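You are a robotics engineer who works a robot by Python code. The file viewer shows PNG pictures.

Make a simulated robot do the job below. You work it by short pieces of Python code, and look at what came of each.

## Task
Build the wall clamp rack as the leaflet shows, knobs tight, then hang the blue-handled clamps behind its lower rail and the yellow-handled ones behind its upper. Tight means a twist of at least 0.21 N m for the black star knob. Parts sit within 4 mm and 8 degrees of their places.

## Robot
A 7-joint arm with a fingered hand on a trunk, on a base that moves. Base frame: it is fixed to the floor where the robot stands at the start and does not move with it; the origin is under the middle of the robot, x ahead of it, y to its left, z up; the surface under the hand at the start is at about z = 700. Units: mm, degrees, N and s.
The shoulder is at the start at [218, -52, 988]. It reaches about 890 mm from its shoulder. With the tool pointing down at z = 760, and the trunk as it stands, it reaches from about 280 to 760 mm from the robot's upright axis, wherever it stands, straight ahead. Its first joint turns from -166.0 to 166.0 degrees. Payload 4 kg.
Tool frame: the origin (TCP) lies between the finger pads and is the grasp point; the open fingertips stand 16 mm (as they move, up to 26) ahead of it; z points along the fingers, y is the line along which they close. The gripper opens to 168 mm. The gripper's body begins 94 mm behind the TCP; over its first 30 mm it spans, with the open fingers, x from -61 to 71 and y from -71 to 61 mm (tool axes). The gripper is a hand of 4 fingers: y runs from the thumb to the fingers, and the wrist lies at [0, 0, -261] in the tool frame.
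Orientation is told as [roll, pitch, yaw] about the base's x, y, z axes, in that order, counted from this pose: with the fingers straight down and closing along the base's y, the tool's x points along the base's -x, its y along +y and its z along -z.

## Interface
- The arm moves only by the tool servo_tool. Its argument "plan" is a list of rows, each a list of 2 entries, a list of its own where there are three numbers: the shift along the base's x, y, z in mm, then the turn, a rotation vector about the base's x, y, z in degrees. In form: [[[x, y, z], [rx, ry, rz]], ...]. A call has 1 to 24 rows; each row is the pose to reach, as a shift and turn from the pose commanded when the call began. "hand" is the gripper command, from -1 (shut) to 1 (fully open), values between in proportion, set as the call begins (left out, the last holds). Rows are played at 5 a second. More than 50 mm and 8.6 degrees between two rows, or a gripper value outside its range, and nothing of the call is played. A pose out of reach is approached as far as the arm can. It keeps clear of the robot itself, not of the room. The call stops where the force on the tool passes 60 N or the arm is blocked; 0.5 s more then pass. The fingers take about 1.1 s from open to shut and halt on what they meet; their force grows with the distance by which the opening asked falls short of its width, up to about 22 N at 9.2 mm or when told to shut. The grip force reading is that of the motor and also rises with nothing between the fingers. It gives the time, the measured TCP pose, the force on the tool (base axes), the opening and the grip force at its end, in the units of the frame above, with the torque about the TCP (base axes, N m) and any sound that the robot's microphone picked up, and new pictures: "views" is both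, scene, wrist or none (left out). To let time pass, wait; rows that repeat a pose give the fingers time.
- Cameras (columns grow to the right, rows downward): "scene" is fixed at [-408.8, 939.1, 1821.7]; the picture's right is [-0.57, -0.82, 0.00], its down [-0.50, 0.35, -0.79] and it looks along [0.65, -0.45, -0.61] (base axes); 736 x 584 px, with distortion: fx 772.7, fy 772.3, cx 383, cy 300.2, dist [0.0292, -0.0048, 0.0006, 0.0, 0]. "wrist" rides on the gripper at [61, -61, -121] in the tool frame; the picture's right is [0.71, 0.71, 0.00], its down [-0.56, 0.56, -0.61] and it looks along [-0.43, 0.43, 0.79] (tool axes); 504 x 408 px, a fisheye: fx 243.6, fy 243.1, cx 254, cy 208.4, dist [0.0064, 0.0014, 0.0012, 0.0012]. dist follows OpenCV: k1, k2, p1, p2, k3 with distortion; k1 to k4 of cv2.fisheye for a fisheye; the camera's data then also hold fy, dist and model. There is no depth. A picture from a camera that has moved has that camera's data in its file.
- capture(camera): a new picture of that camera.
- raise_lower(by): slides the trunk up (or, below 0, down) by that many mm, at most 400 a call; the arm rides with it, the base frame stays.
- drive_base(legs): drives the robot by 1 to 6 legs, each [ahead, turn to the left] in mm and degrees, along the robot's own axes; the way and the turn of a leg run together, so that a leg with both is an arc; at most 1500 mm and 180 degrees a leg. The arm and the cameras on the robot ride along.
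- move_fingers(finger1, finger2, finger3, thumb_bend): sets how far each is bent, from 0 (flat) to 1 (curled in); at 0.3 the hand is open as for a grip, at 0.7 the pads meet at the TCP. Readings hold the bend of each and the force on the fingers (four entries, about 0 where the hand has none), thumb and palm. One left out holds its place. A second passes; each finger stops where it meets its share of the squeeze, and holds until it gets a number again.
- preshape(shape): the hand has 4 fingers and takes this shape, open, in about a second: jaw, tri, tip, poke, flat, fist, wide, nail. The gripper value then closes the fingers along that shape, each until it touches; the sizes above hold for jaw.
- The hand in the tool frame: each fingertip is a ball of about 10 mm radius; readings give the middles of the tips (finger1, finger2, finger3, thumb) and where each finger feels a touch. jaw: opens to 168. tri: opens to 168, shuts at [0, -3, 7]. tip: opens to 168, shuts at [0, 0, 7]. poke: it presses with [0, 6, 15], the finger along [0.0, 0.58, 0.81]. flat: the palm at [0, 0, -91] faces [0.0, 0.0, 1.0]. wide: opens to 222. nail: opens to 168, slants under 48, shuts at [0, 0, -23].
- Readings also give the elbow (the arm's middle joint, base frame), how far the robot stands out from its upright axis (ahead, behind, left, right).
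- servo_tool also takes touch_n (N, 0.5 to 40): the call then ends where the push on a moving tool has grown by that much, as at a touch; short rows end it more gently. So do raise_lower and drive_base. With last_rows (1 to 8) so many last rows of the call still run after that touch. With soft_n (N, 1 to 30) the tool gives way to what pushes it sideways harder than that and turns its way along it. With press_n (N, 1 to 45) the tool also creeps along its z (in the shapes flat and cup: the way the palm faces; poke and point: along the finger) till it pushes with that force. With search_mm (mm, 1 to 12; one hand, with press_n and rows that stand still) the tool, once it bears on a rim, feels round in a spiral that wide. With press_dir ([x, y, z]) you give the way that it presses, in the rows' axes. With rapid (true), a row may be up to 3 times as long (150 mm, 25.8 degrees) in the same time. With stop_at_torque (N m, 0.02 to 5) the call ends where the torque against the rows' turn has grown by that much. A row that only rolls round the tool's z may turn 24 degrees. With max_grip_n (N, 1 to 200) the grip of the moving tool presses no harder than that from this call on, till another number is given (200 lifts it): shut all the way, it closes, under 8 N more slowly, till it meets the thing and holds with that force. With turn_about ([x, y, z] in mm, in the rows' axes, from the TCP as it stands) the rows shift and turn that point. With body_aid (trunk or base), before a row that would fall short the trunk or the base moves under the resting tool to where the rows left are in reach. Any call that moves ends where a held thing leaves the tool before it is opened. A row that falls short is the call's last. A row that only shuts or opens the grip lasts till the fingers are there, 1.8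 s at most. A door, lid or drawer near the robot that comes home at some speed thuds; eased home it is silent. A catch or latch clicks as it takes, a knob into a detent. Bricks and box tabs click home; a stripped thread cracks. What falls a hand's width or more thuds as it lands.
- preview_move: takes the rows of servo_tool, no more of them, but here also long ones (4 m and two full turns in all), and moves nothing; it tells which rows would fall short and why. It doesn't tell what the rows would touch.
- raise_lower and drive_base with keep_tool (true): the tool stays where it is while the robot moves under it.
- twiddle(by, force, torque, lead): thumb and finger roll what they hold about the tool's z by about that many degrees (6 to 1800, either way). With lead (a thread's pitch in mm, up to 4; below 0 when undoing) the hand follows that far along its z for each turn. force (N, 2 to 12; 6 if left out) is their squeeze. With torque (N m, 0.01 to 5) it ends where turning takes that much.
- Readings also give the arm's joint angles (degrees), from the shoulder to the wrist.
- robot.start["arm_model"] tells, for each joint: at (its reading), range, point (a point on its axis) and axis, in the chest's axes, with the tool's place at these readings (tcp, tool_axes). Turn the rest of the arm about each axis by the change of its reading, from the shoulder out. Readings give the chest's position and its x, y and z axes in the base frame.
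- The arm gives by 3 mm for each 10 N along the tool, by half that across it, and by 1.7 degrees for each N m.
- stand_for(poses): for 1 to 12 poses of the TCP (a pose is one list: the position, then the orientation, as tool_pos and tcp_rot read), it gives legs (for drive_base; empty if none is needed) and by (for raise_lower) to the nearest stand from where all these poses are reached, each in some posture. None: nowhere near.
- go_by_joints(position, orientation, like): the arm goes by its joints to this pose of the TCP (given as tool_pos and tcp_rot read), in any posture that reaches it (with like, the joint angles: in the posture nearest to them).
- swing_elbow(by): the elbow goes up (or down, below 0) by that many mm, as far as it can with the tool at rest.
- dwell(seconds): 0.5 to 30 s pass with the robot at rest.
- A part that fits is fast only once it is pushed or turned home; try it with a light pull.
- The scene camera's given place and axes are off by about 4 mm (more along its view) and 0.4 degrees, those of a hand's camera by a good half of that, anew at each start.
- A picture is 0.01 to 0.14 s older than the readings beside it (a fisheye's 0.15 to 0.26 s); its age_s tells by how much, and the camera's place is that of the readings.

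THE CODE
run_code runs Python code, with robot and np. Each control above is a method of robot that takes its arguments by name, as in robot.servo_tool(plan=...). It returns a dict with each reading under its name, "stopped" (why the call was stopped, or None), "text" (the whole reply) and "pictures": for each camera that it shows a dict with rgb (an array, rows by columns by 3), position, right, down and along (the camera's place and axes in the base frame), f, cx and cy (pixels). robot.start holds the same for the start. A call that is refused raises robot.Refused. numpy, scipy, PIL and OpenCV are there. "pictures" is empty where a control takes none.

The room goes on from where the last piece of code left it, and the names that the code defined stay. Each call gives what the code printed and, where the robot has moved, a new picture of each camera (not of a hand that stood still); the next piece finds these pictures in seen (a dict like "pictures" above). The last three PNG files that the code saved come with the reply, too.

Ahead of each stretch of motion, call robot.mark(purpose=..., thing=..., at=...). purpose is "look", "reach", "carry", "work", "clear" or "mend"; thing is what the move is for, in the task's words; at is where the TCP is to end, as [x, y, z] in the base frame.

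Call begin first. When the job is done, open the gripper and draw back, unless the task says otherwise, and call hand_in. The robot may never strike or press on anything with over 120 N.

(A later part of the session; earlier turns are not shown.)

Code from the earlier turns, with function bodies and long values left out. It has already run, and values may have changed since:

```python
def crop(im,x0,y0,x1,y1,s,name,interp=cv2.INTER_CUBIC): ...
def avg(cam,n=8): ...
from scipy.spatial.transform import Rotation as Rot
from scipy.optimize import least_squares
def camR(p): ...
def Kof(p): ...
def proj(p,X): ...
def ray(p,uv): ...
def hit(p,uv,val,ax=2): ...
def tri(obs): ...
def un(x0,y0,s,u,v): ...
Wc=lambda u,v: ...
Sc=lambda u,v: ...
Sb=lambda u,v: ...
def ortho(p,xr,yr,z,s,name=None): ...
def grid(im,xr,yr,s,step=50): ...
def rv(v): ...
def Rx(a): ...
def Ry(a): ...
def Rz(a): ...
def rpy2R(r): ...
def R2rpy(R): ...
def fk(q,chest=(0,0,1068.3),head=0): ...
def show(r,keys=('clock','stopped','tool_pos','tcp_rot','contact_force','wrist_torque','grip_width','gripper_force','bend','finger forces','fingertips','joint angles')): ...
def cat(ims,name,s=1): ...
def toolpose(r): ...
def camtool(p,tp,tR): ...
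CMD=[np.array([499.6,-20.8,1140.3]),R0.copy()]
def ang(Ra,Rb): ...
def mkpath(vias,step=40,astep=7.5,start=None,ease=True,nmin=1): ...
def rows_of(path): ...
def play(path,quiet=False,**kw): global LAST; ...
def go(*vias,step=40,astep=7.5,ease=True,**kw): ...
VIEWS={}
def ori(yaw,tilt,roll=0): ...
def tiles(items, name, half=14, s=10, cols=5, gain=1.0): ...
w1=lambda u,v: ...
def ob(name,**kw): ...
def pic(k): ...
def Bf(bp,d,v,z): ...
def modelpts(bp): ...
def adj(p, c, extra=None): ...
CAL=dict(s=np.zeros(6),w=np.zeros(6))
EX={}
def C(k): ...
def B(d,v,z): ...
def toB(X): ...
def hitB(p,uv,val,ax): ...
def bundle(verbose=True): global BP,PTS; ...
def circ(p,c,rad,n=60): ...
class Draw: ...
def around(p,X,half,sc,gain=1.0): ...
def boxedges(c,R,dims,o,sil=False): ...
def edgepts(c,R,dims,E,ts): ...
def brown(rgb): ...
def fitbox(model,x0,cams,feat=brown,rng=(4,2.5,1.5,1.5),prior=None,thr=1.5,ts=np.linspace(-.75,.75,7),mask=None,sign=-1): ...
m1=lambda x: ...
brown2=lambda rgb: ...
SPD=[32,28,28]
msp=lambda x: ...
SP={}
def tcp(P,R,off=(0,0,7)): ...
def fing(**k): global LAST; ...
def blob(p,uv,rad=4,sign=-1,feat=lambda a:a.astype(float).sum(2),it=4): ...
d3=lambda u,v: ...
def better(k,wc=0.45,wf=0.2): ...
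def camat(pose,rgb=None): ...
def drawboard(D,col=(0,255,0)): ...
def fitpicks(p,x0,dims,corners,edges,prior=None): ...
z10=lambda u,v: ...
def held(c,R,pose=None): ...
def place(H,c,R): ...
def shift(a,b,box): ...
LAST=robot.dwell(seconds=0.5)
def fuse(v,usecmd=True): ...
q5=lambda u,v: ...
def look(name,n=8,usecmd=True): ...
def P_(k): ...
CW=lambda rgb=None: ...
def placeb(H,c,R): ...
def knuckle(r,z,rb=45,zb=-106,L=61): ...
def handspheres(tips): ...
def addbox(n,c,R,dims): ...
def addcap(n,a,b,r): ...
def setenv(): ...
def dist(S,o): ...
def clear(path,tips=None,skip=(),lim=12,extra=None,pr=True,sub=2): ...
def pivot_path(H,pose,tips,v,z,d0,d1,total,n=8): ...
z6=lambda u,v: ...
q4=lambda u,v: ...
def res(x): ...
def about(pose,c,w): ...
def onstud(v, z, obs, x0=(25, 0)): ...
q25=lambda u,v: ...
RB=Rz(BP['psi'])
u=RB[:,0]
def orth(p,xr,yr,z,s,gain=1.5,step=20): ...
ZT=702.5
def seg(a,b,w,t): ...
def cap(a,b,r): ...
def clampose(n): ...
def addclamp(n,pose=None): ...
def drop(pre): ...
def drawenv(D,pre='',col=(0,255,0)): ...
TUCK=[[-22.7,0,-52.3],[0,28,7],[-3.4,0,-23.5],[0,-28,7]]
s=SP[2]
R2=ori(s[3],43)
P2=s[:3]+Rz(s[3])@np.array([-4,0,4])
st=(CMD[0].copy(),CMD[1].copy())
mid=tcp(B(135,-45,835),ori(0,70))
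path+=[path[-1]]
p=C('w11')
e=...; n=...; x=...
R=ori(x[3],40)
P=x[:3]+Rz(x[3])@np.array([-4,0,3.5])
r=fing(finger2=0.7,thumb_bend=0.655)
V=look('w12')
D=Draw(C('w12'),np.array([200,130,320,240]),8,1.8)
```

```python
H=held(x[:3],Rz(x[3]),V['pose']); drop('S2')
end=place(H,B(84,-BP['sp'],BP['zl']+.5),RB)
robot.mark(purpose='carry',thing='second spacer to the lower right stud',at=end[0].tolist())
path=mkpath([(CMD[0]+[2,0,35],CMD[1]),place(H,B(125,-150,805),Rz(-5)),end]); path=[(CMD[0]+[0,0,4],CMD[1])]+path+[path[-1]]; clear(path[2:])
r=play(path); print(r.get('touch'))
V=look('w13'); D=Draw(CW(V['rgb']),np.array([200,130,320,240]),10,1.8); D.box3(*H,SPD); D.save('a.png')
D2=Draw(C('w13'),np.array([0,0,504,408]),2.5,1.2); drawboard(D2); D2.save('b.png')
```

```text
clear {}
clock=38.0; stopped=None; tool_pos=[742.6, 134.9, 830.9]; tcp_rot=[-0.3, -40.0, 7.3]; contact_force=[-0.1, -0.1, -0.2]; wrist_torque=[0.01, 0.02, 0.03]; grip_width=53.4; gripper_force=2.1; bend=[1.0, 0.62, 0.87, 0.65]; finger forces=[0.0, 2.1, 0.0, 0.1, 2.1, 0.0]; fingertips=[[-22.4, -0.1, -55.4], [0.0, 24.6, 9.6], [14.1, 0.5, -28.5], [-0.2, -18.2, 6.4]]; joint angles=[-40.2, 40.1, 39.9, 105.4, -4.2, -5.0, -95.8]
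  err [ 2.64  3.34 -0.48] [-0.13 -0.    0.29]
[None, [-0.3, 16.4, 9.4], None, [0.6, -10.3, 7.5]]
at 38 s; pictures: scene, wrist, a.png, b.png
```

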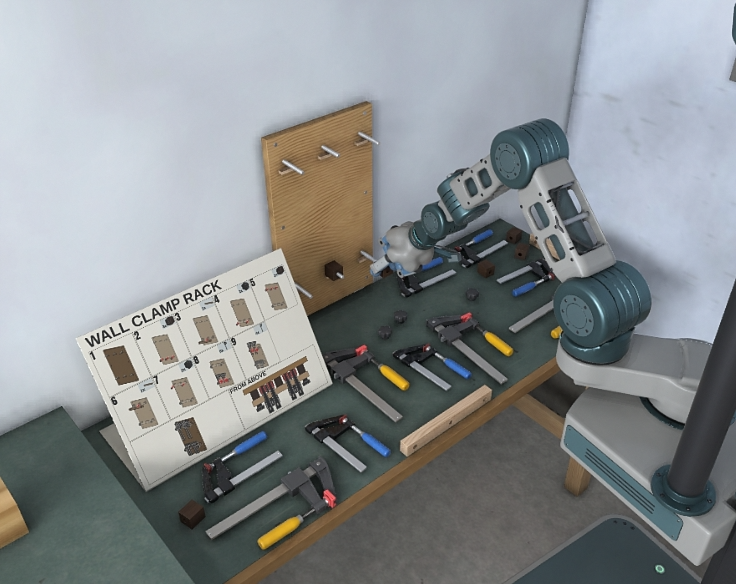

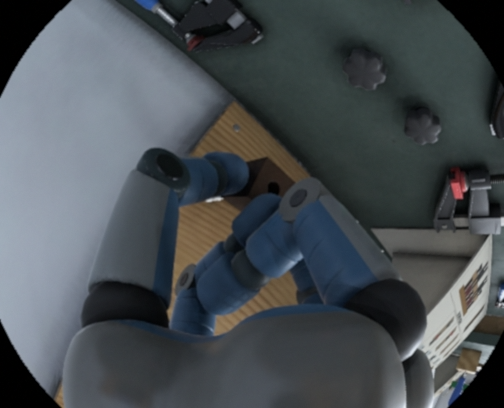

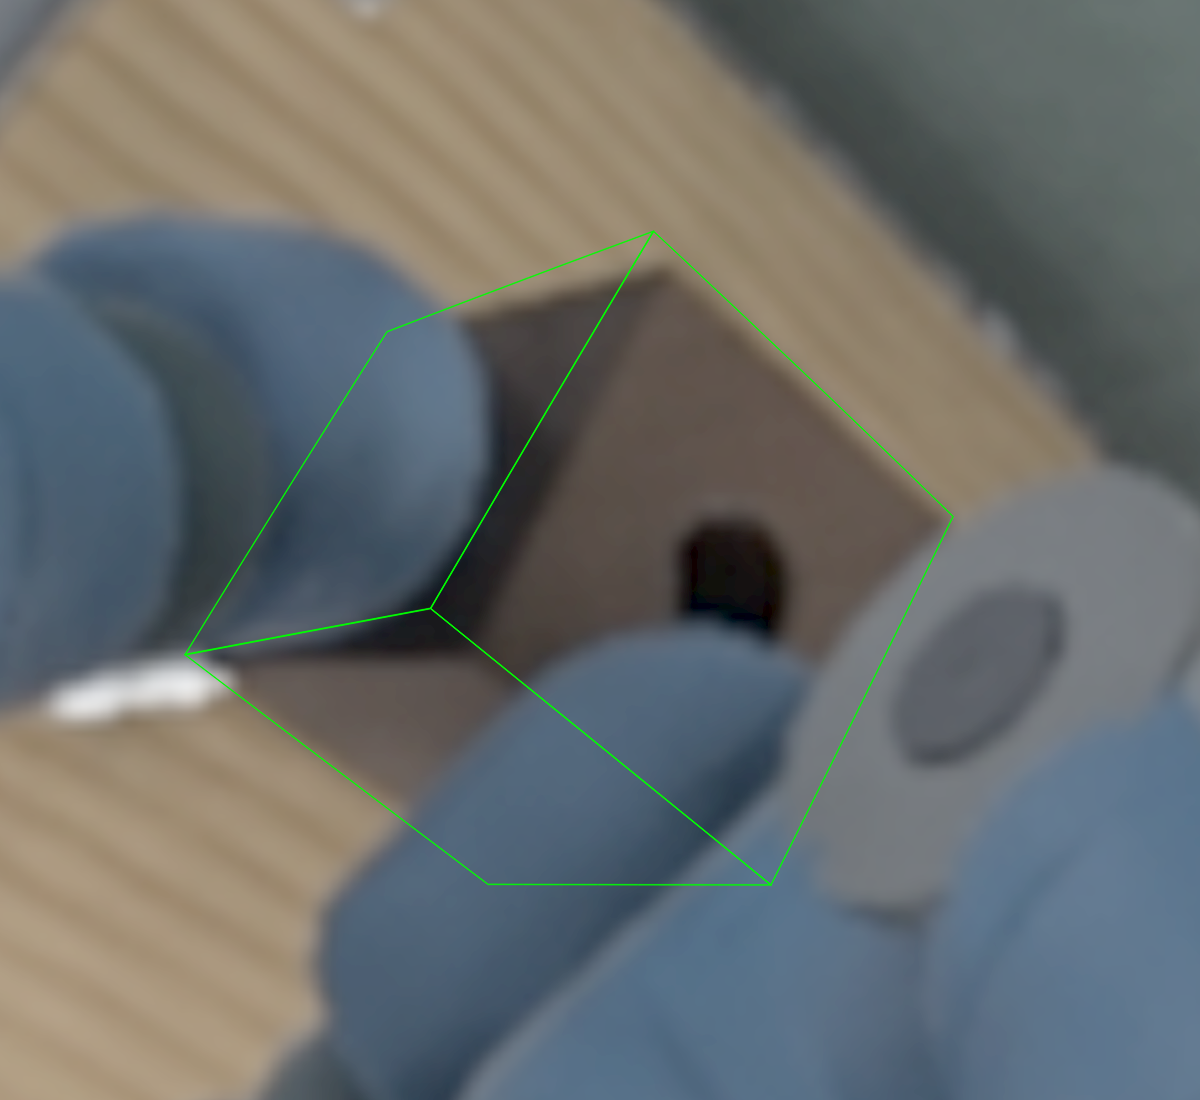

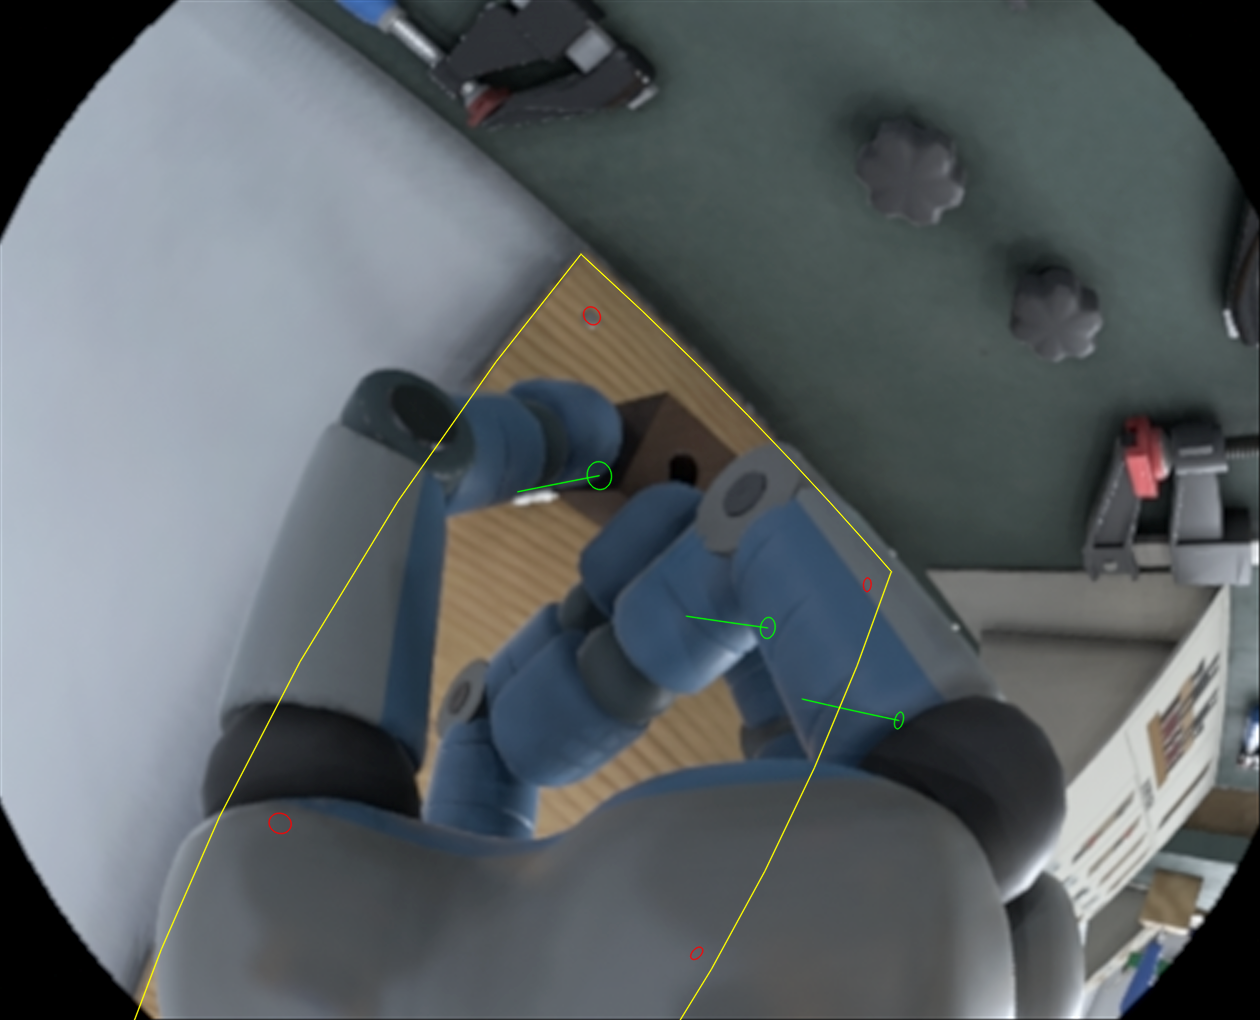

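```python
def inhand(V,H0,corners,edges,show_=True):
    tips=V['tips']; mid=(tips[1]+tips[3])/2
    hc,hR,f,sd=fitpicks(CW(),H0,SPD,{k:z10(*v) for k,v in corners.items()},[(k,z10(*v)) for k,v in edges],prior=lambda c,R:[(R[:,1]@(c-mid))/0.7])
    print('in hand',hc,'turn',np.degrees(Rot.from_matrix(H0[1].T@hR).as_rotvec()),'res',f,'sd',sd)
    D=Draw(CW(V['rgb']),np.array([200,130,320,240]),8,1.8); D.box3(hc,hR,SPD); D.ring(hc-16*hR[:,0],hR[:,0],4.5); D.save('a.png')
    return hc,hR
EA=((-1,-1,-1),(-1,1,-1)); EB=((-1,-1,-1),(1,-1,-1)); EC=((1,-1,1),(1,1,1)); ED=((-1,-1,1),(1,-1,1)); EE=((-1,-1,1),(-1,1,1))
H=inhand(V,H,{(-1,-1,-1):(668,268),(-1,-1,1):(468,655),(-1,0,0):(731,585)},[(EA,(940,525)),(EB,(462,322)),(EC,(408,808)),(EC,(260,700)),(ED,(260,662))])
f=fk(V['q'],V['chest']); print(f[0]-CMD[0],V['chest'],LAST['chest axes'])
```

```text
in hand [-1.79  2.86 16.05] turn [-2.92  1.32 -3.57] res [ 0.5   0.54 -0.08 -0.45 -0.66  0.23  0.74 -0.45  0.04 -0.54  0.15  0.5 ] sd [0.36 0.35 0.76 0.73 0.49 0.5 ]
[ 1.65  0.94 -0.34] [   0.3   -0.2 1067.7] [[1.0, 0.0, 0.0001], [0.0, 1.0, -0.0003], [-0.0001, 0.0003, 1.0]]
at 38 s; pictures: a.png
```

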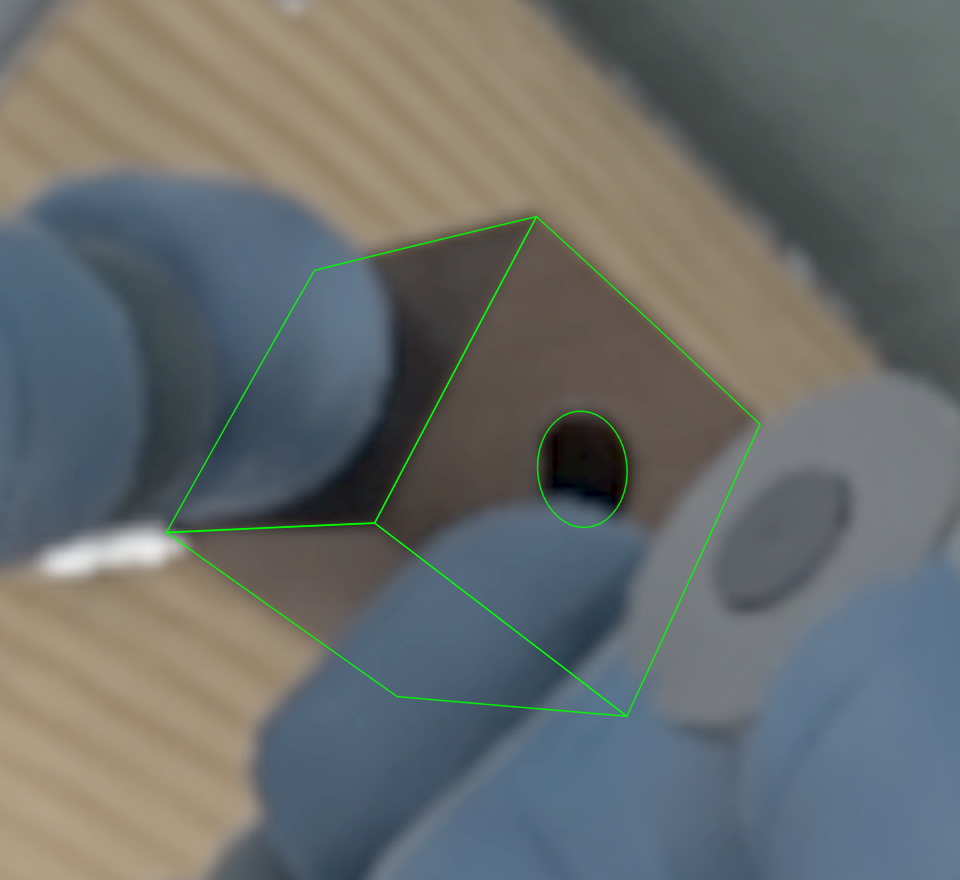

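```python
def localpose(k,obs,sig=(1.0,0.15)):
    v=VIEWS[k]; p0=adj(v,CAL['w'])
    def res(x): return np.r_[(proj(adj(v,CAL['w'],x),[PTS[n] for n in obs])-np.array(list(obs.values()))).ravel()/.4,x[:3]/sig[0],x[3:]/sig[1]]
    s=least_squares(res,np.zeros(6)); EX[k]=s.x; print('local',s.x,s.fun[:-6]); return P_(k)
tp,tR=localpose('w13',{'scrBR':(591/2.5,319/2.5),'boardBR':(584/2.5,252/2.5),'rivL':(1108/2.5,566/2.5)})
print(tp-CMD[0]); BIAS=(tp-CMD[0])*0.75
v0=-BP['sp']; z0=BP['zl']+0.6
path=[placeb(H,B(d,v0,z0),RB) for d in(83,83,80,76,71,66,61,56,51,46,41,36,31,27,23,20,18,16,14.5,13)]
path[0]=((path[0][0]+CMD[0])/2,path[0][1])
clear(path[:18])
robot.mark(purpose='carry',thing='second spacer onto the lower right stud',at=path[17][0].tolist())
r=play(path,touch_n=2.5); print(r.get('touch'))
def checkhome(name,v,z):
    V=look(name,usecmd=False); tp,tR=V['pose']; print('spacer by hand',toB(tp+tR@H[0])-[0,v,z])
    D=Draw(C(name),np.array([200,130,320,240]),7,1.8); D.box3(B(16,v,z),RB,SPD); D.box3(tp+tR@H[0],tR@H[1],SPD,(255,0,255))
    S=avg('scene',5); D2=around(C(S),B(16,v,z),30,12,1.5); D2.box3(B(16,v,z),RB,SPD); cat([D.im,D2.im],'a.png')
checkhome('w14',v0,BP['zl'])
```

```text
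local [-1.13 -1.06 -0.21 -0.12  0.05  0.12] [-0.48 -0.52 -0.05  0.45  1.04 -0.23]
[ 0.4   0.48 -0.74]
clear {'studLR': (7.6, 'f2t', 17)}
!! resync; aim was [806.25 134.08 833.63] [  3.69 -41.38   7.98] | clock: 40.5
clock=40.5; stopped=stopped in row 11: the held thing left the tool; the commanded pose is now the measured one; tool_pos=[769.6, 130.2, 833.6]; tcp_rot=[3.3, -41.6, 8.3]; contact_force=[0.2, 1.6, 1.5]; wrist_torque=[0.04, -0.02, 0.04]; grip_width=54.8; gripper_force=2.3; bend=[1.0, 0.62, 0.87, 0.65]; finger forces=[0.1, 2.0, 0.1, 0.1, 0.8, 0.0]; fingertips=[[-22.4, -0.1, -55.4], [0.0, 24.6, 9.6], [14.1, 0.5, -28.5], [0.5, -20.4, 6.7]]; joint angles=[-35.3, 37.9, 43.1, 100.2, -10.5, -3.7, -98.9]
[None, [1.6, 16.8, 10.9], None, [-1.3, -12.7, 6.5]]
spacer by hand [50.13  0.59  0.54]
at 40 s; pictures: scene, wrist, a.png
```

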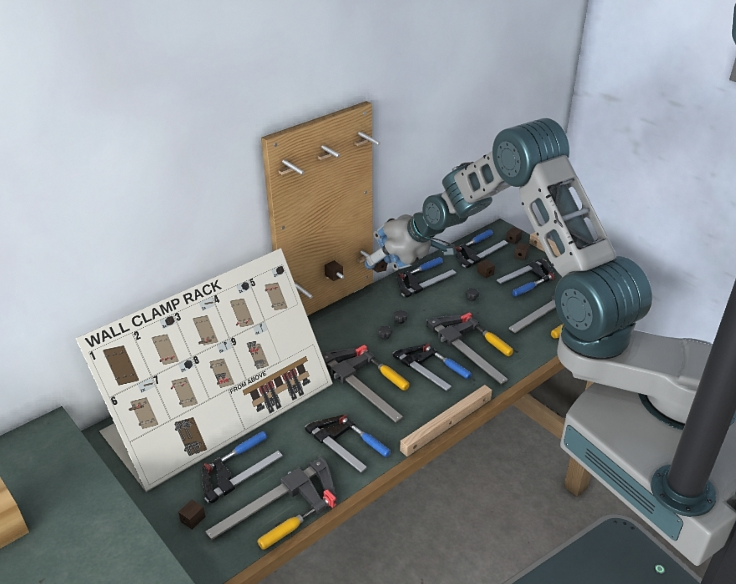

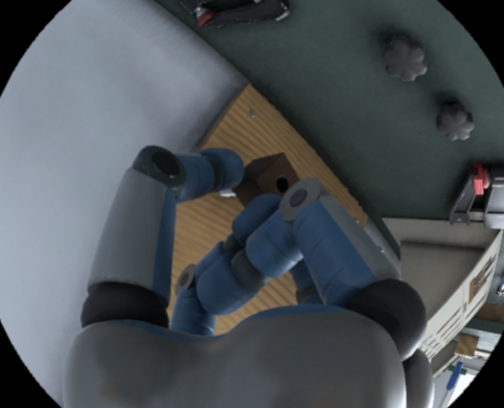

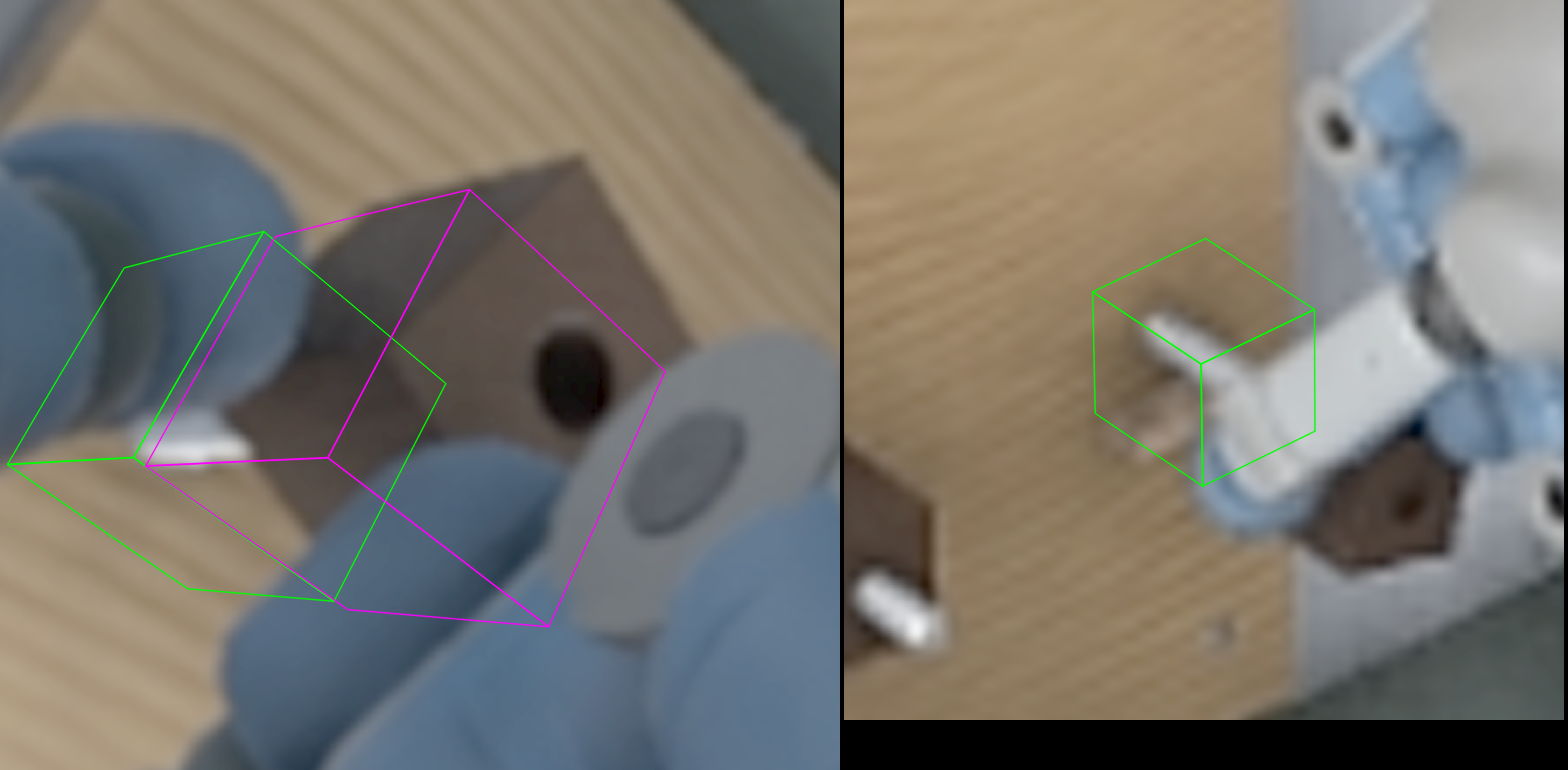

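```python
V=VIEWS['w14']; z7=lambda u,v:np.array([200+u/7,130+v/7])
p=C('w14'); tp,tR=P_('w14')
cc,RR,f,sd=fitpicks(p,(B(66,v0,BP['zl']),RB),SPD,{(-1,-1,-1):z7(580,153),(-1,-1,1):z7(392,345),(1,-1,1):z7(225,412),(-1,0,0):z7(572,377)},[(EA,z7(690,345)),(EB,z7(400,198)),(EC,z7(305,525)),(EE,z7(445,438))])
print(toB(cc)-[0,v0,BP['zl']],np.degrees(Rot.from_matrix(RB.T@RR).as_rotvec()),f,sd); print('front hole',toB(cc+16*RR[:,0])-[0,v0,BP['zl']])
tips=V['tips']; print((tp+tips@tR.T-cc)@RR); print(toB(tp+tips@tR.T)-[0,v0,BP['zl']])
D=Draw(p,np.array([200,130,320,240]),7,1.8); D.box3(cc,RR,SPD); drawboard(D)
S=avg('scene',5); D2=around(C(S),B(40,v0,BP['zl']),30,12,1.5); D2.box3(cc,RR,SPD); drawboard(D2); cat([D.im,D2.im],'a.png')
```

```text
[53.51  3.91 -4.33] [14.77 -1.29  3.63] [-3.12  1.81 -0.96  3.6  -6.21 -4.96  1.36 -1.09  3.61  6.19  2.44  2.61] [0.75 0.52 0.42 0.5  0.46 0.51]
front hole [37.54  4.86 -3.85]
[[-26.55   9.1   72.74]
 [ -2.35  19.84   4.65]
 [-37.38   0.3   29.6 ]
 [ -4.25 -23.76  16.03]]
[[ 81.62  -7.48  67.49]
 [ 57.22  21.72   5.13]
 [ 91.24  -5.6   23.22]
 [ 56.42 -23.37   5.  ]]
at 40 s; pictures: a.png
```

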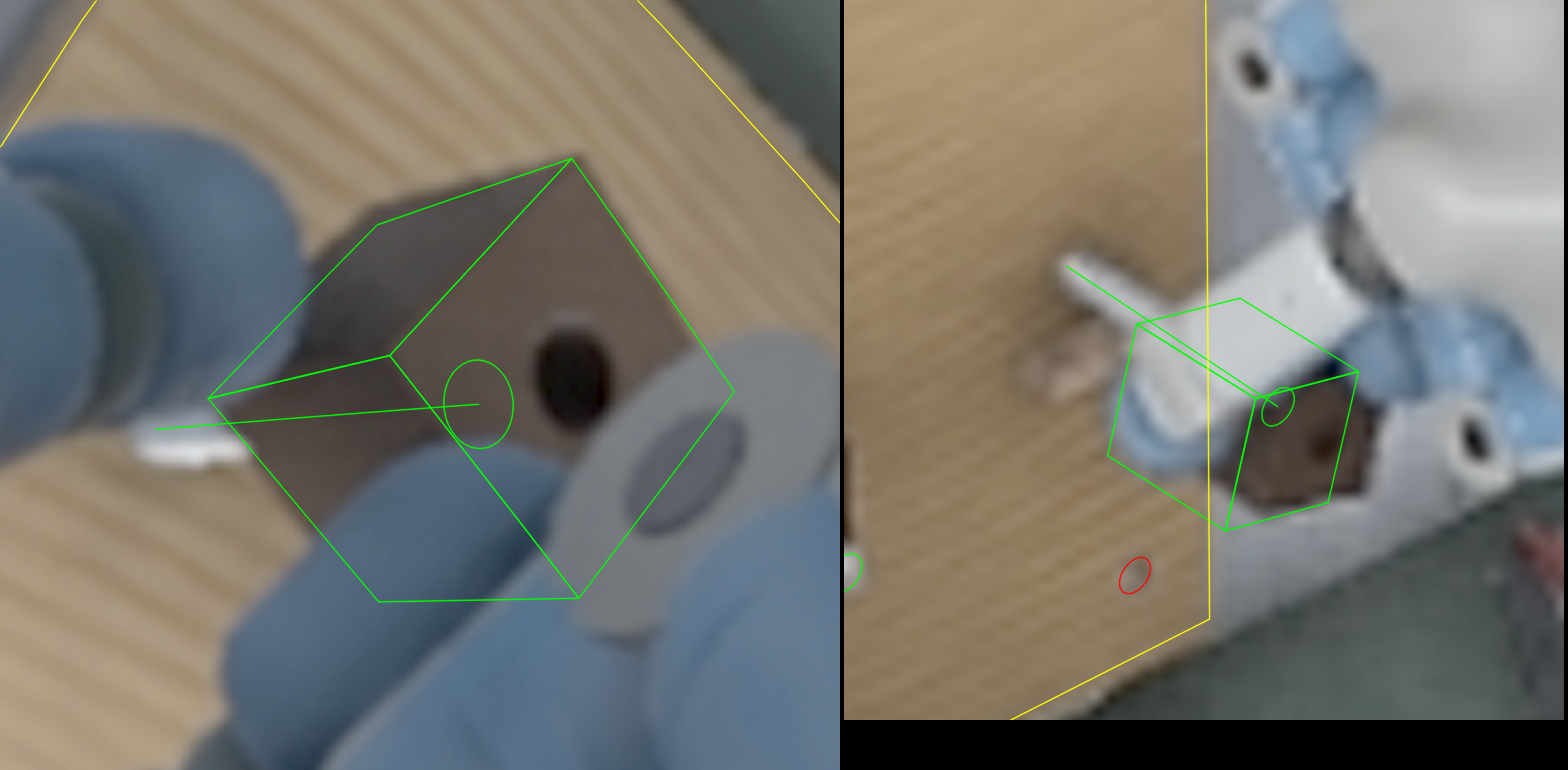

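```python
D=Draw(p,np.array([215,135,315,225]),12,2.0); D.save('a.png')
D2=around(C(S),B(60,v0,BP['zl']),20,24,1.8); D2.save('b.png')
print(LAST['text'])
```

```text
clock: 40.5
tool_pos: [769.6, 130.2, 833.6]
tcp_rot: [3.3, -41.6, 8.3]
contact_force: [0.2, 1.6, 1.5]
wrist_torque: [0.04, -0.02, 0.04]
grip_width: 54.8
gripper_force: 2.3
shape: fingers
bend: [1.0, 0.62, 0.87, 0.65]
finger forces: [0.1, 2.0, 0.1, 0.1, 0.8, 0.0]
fingertips: [[-22.4, -0.1, -55.4], [0.0, 24.6, 9.6], [14.1, 0.5, -28.5], [0.5, -20.4, 6.7]]
touch: [-, [1.6, 16.8, 10.9], -, [-1.3, -12.7, 6.5]]
joint angles: [-35.3, 37.9, 43.1, 100.2, -10.5, -3.7, -98.9]
elbow: [401.7, 86.6, 1234.8]
joints allow a turn about the tool's z of: [270.0, -70.0]
trunk travel left (down, up): [-553.0, 37.0]
robot x, y, heading: [-2.3, -3.0, 0.2]
stands out: [794.0, 255.0, 267.0, 267.0]
chest position: [0.5, -0.3, 1067.8]
chest axes: [[1.0, 0.0, -0.0001], [0.0, 1.0, -0.0002], [0.0001, 0.0002, 1.0]]
stopped in row 11: the held thing left the tool; the commanded pose is now the measured one
at 40 s; pictures: a.png, b.png
```

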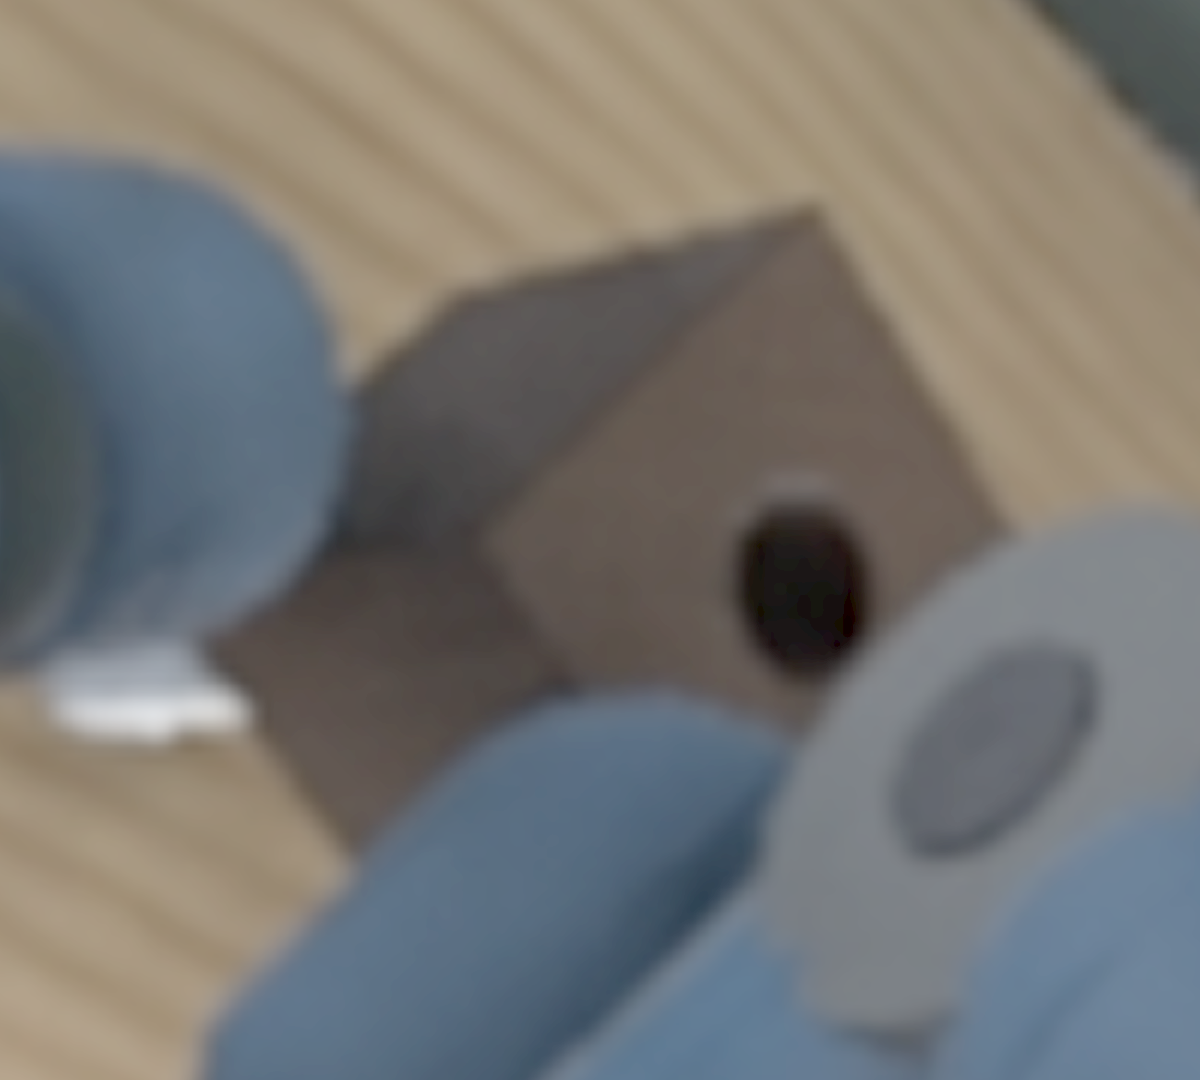

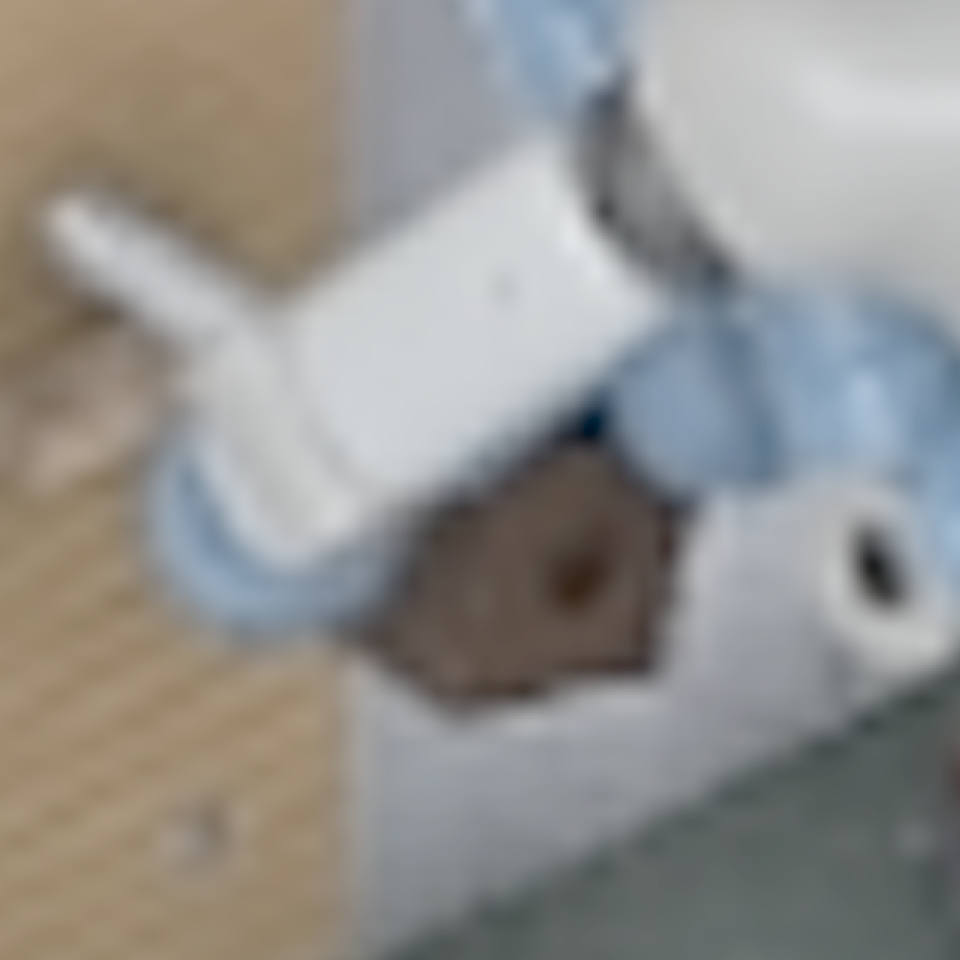

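```python
def fitmulti(x0,dims,obs,prior=None):
    h=np.array(dims)/2
    def res(x):
        R=rv(x[3:6])@x0[1]; c=x[:3]; out=[]
        for cam,co,ed,sg in obs:
            for k,uv in co.items(): out+=list((proj(cam,c+R@(np.array(k)*h))[0]-uv)/sg)
            for (a,b),uv in ed:
                P=proj(cam,[c+R@((np.array(a)+(np.array(b)-np.array(a))*t)*h) for t in np.linspace(0,1,21)]); i=np.clip(np.argmin(np.linalg.norm(P-uv,axis=1)),1,19)
                t=P[i+1]-P[i-1]; t/=np.linalg.norm(t); d=np.array(uv)-P[i]; out.append((t[0]*d[1]-t[1]*d[0])/sg)
        if prior: out+=list(prior(c,R))
        return np.array(out)
    s=least_squares(res,np.r_[x0[0],0,0,0]); return s.x[:3],rv(s.x[3:])@x0[1],s.fun
ow=(p,{(-1,-1,-1):D.px(818,203),(1,-1,-1):D.px(455,300),(-1,-1,1):D.px(482,545),(1,-1,1):D.px(205,648),(-1,0,0):D.px(803,583)},[(EA,D.px(1005,530)),(EC,D.px(350,865)),(EE,D.px(565,685))],.5)
os_=(C(S),{(-1,1,-1):D2.px(455,715),(-1,-1,-1):D2.px(655,675),(-1,0,0):D2.px(575,578)},[],.6)
for ob_ in([ow],[ow,os_]):
    cc,RR,f=fitmulti((B(60,v0,BP['zl']),RB@Rx(20)),SPD,ob_)
    print(toB(cc)-[0,v0,BP['zl']],np.degrees(Rot.from_matrix(RB.T@RR).as_rotvec()),f); print('front hole',toB(cc+16*RR[:,0])-[0,v0,BP['zl']],'tips',((tp+tips@tR.T-cc)@RR)[[1,3]])
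D.box3(cc,RR,SPD); drawboard(D); D.save('a.png')
```

```text
[55.19  3.   -3.28] [14.54 -0.66  3.75] [-2.91  1.39  1.83  3.91 -0.19  2.11 -5.69 -3.49  0.79  0.83  2.8   2.81  2.18]
front hole [39.22  4.01 -2.96] tips [[ -0.67  20.32   3.44]
 [ -2.73 -23.31  14.64]]
[57.96  1.5  -1.87] [14.74 -0.39  4.29] [-2.09  0.28  2.19  3.61 -1.2   2.13 -6.72 -2.97  1.55  1.14  4.23  1.73  1.42 -1.54  1.56 -1.33  0.33 -0.78 -0.15]
front hole [42.01  2.66 -1.61] tips [[  2.33  21.22   1.63]
 [ -0.16 -22.35  12.98]]
at 40 s; pictures: a.png
```

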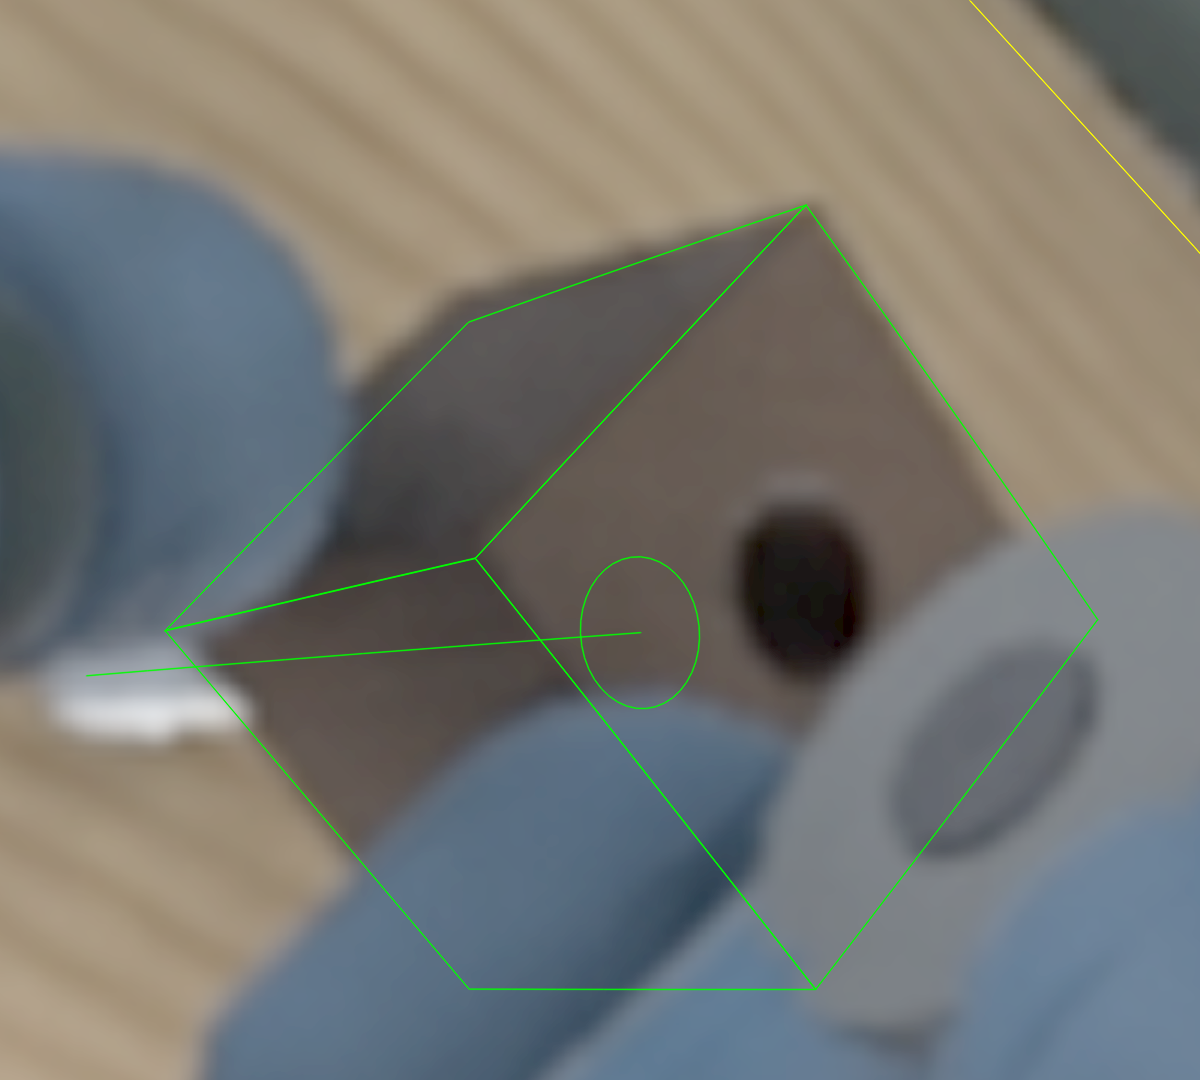

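```python
EF=((1,-1,-1),(1,-1,1))
ow=(p,{(-1,-1,-1):D.px(818,203),(1,-1,-1):D.px(455,300),(-1,-1,1):D.px(482,540),(-1,0,0):D.px(803,583)},[(EA,D.px(1005,530)),(EC,D.px(350,865)),(EC,D.px(208,652)),(EE,D.px(565,685)),(ED,D.px(335,552)),(EF,D.px(357,390))],.5)
for ob_ in([ow],[ow,os_]):
    cc,RR,f=fitmulti((B(60,v0,BP['zl']),RB@Rx(20)),SPD,ob_)
    print(toB(cc)-[0,v0,BP['zl']],np.degrees(Rot.from_matrix(RB.T@RR).as_rotvec()),f); print('front hole',toB(cc+16*RR[:,0])-[0,v0,BP['zl']],'tips',((tp+tips@tR.T-cc)@RR)[[1,3]])
D=Draw(p,np.array([215,135,315,225]),9,2.0); D.box3(cc,RR,SPD); drawboard(D); D.save('a.png')
```

```text
[55.66  1.19 -2.96] [17.14  0.13  0.37] [-0.36  0.88  0.84 -0.88 -0.71 -0.57 -0.8   0.79  0.37  0.49 -1.42  1.85  0.63 -0.22]
front hole [39.66  1.3  -2.99] tips [[ -1.43  22.01   1.68]
 [ -0.93 -21.12  14.84]]
[57.94 -0.02 -1.81] [17.21  0.33  0.88] [ 0.28 -0.1   1.08 -1.13 -1.55 -0.56 -0.16  1.01  1.66 -0.32 -2.36  1.26  0.72 -0.31 -1.82  0.59 -0.93  0.7  -0.43 -0.53]
front hole [41.95  0.24 -1.87] tips [[  1.05  22.81   0.21]
 [  1.13 -20.31  13.43]]
at 40 s; pictures: a.png
```

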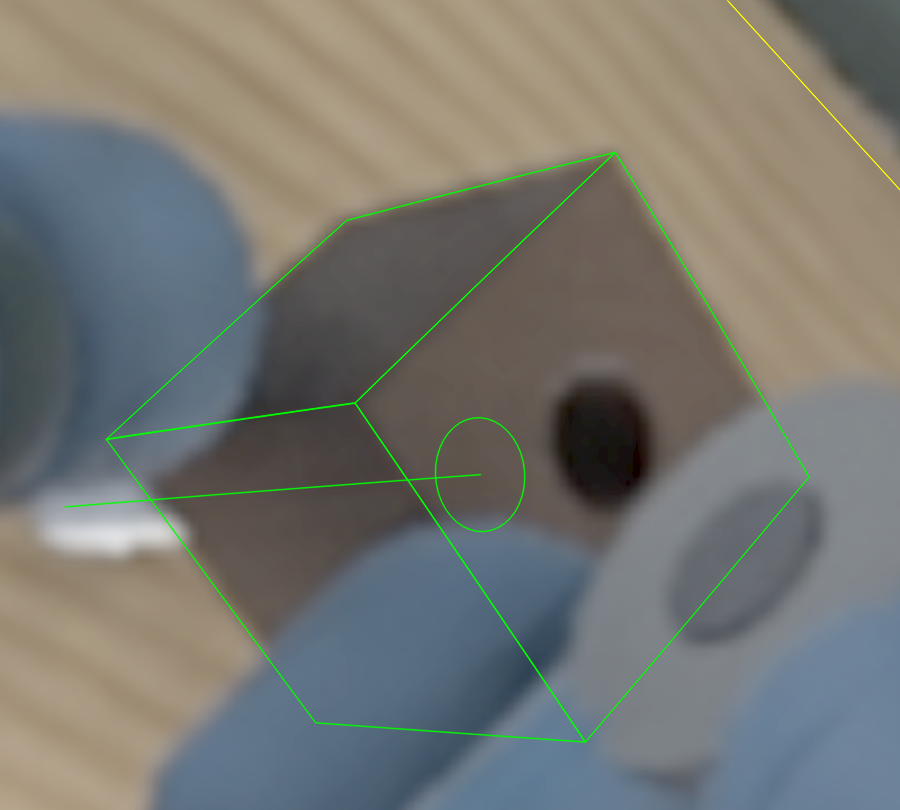

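```python
robot.mark(purpose='mend',thing='second spacer, turned on its stud',at=(CMD[0]+9*u).tolist())
r=play([(CMD[0]+u*k+[0,0,-dz],CMD[1]) for k,dz in((2,1),(6,1.5),(9,1.5),(9,1.5))],max_grip_n=200); print(r.get('touch'))
fing(finger2=0.615,thumb_bend=0.63)
V=look('w15',usecmd=False); D=Draw(C('w15'),np.array([205,135,305,225]),12,2.0); D.save('a.png')
S=avg('scene',5); D2=around(C(S),B(50,v0,BP['zl']),20,24,1.8); D2.save('b.png')
```

```text
!! resync; aim was [778.54 131.22 832.1 ] [  3.3 -41.6   8.3] | clock: 41.9
clock=41.9; stopped=stopped in row 4: the held thing left the tool; the commanded pose is now the measured one; tool_pos=[777.4, 131.7, 831.4]; tcp_rot=[3.2, -41.4, 8.3]; contact_force=[-0.7, 1.3, -0.6]; wrist_torque=[-0.01, -0.02, 0.02]; grip_width=54.1; gripper_force=1.1; bend=[1.0, 0.61, 0.88, 0.65]; finger forces=[0.0, 1.8, 0.0, 0.0, 0.7, 0.1]; fingertips=[[-23.2, 0.3, -56.6], [0.1, 24.8, 11.2], [14.9, 0.1, -29.5], [0.2, -19.9, 6.5]]; joint angles=[-34.7, 36.8, 44.4, 97.8, -10.1, -2.7, -98.4]
[None, [1.3, 17.2, 11.1], None, [-0.8, -10.6, 5.8]]
clock=43.2; stopped=None; contact_force=[0.0, -0.5, 0.7]; grip_width=56.2; bend=[1.0, 0.61, 0.88, 0.63]; finger forces=[0.1, 0.0, 0.1, 0.1, 0.1, 0.0]; fingertips=[[-23.2, 0.3, -56.6], [0.0, 28.6, 6.9], [14.9, 0.1, -29.5], [0.2, -24.7, 6.2]]
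at 43 s; pictures: scene, wrist, a.png, b.png
```

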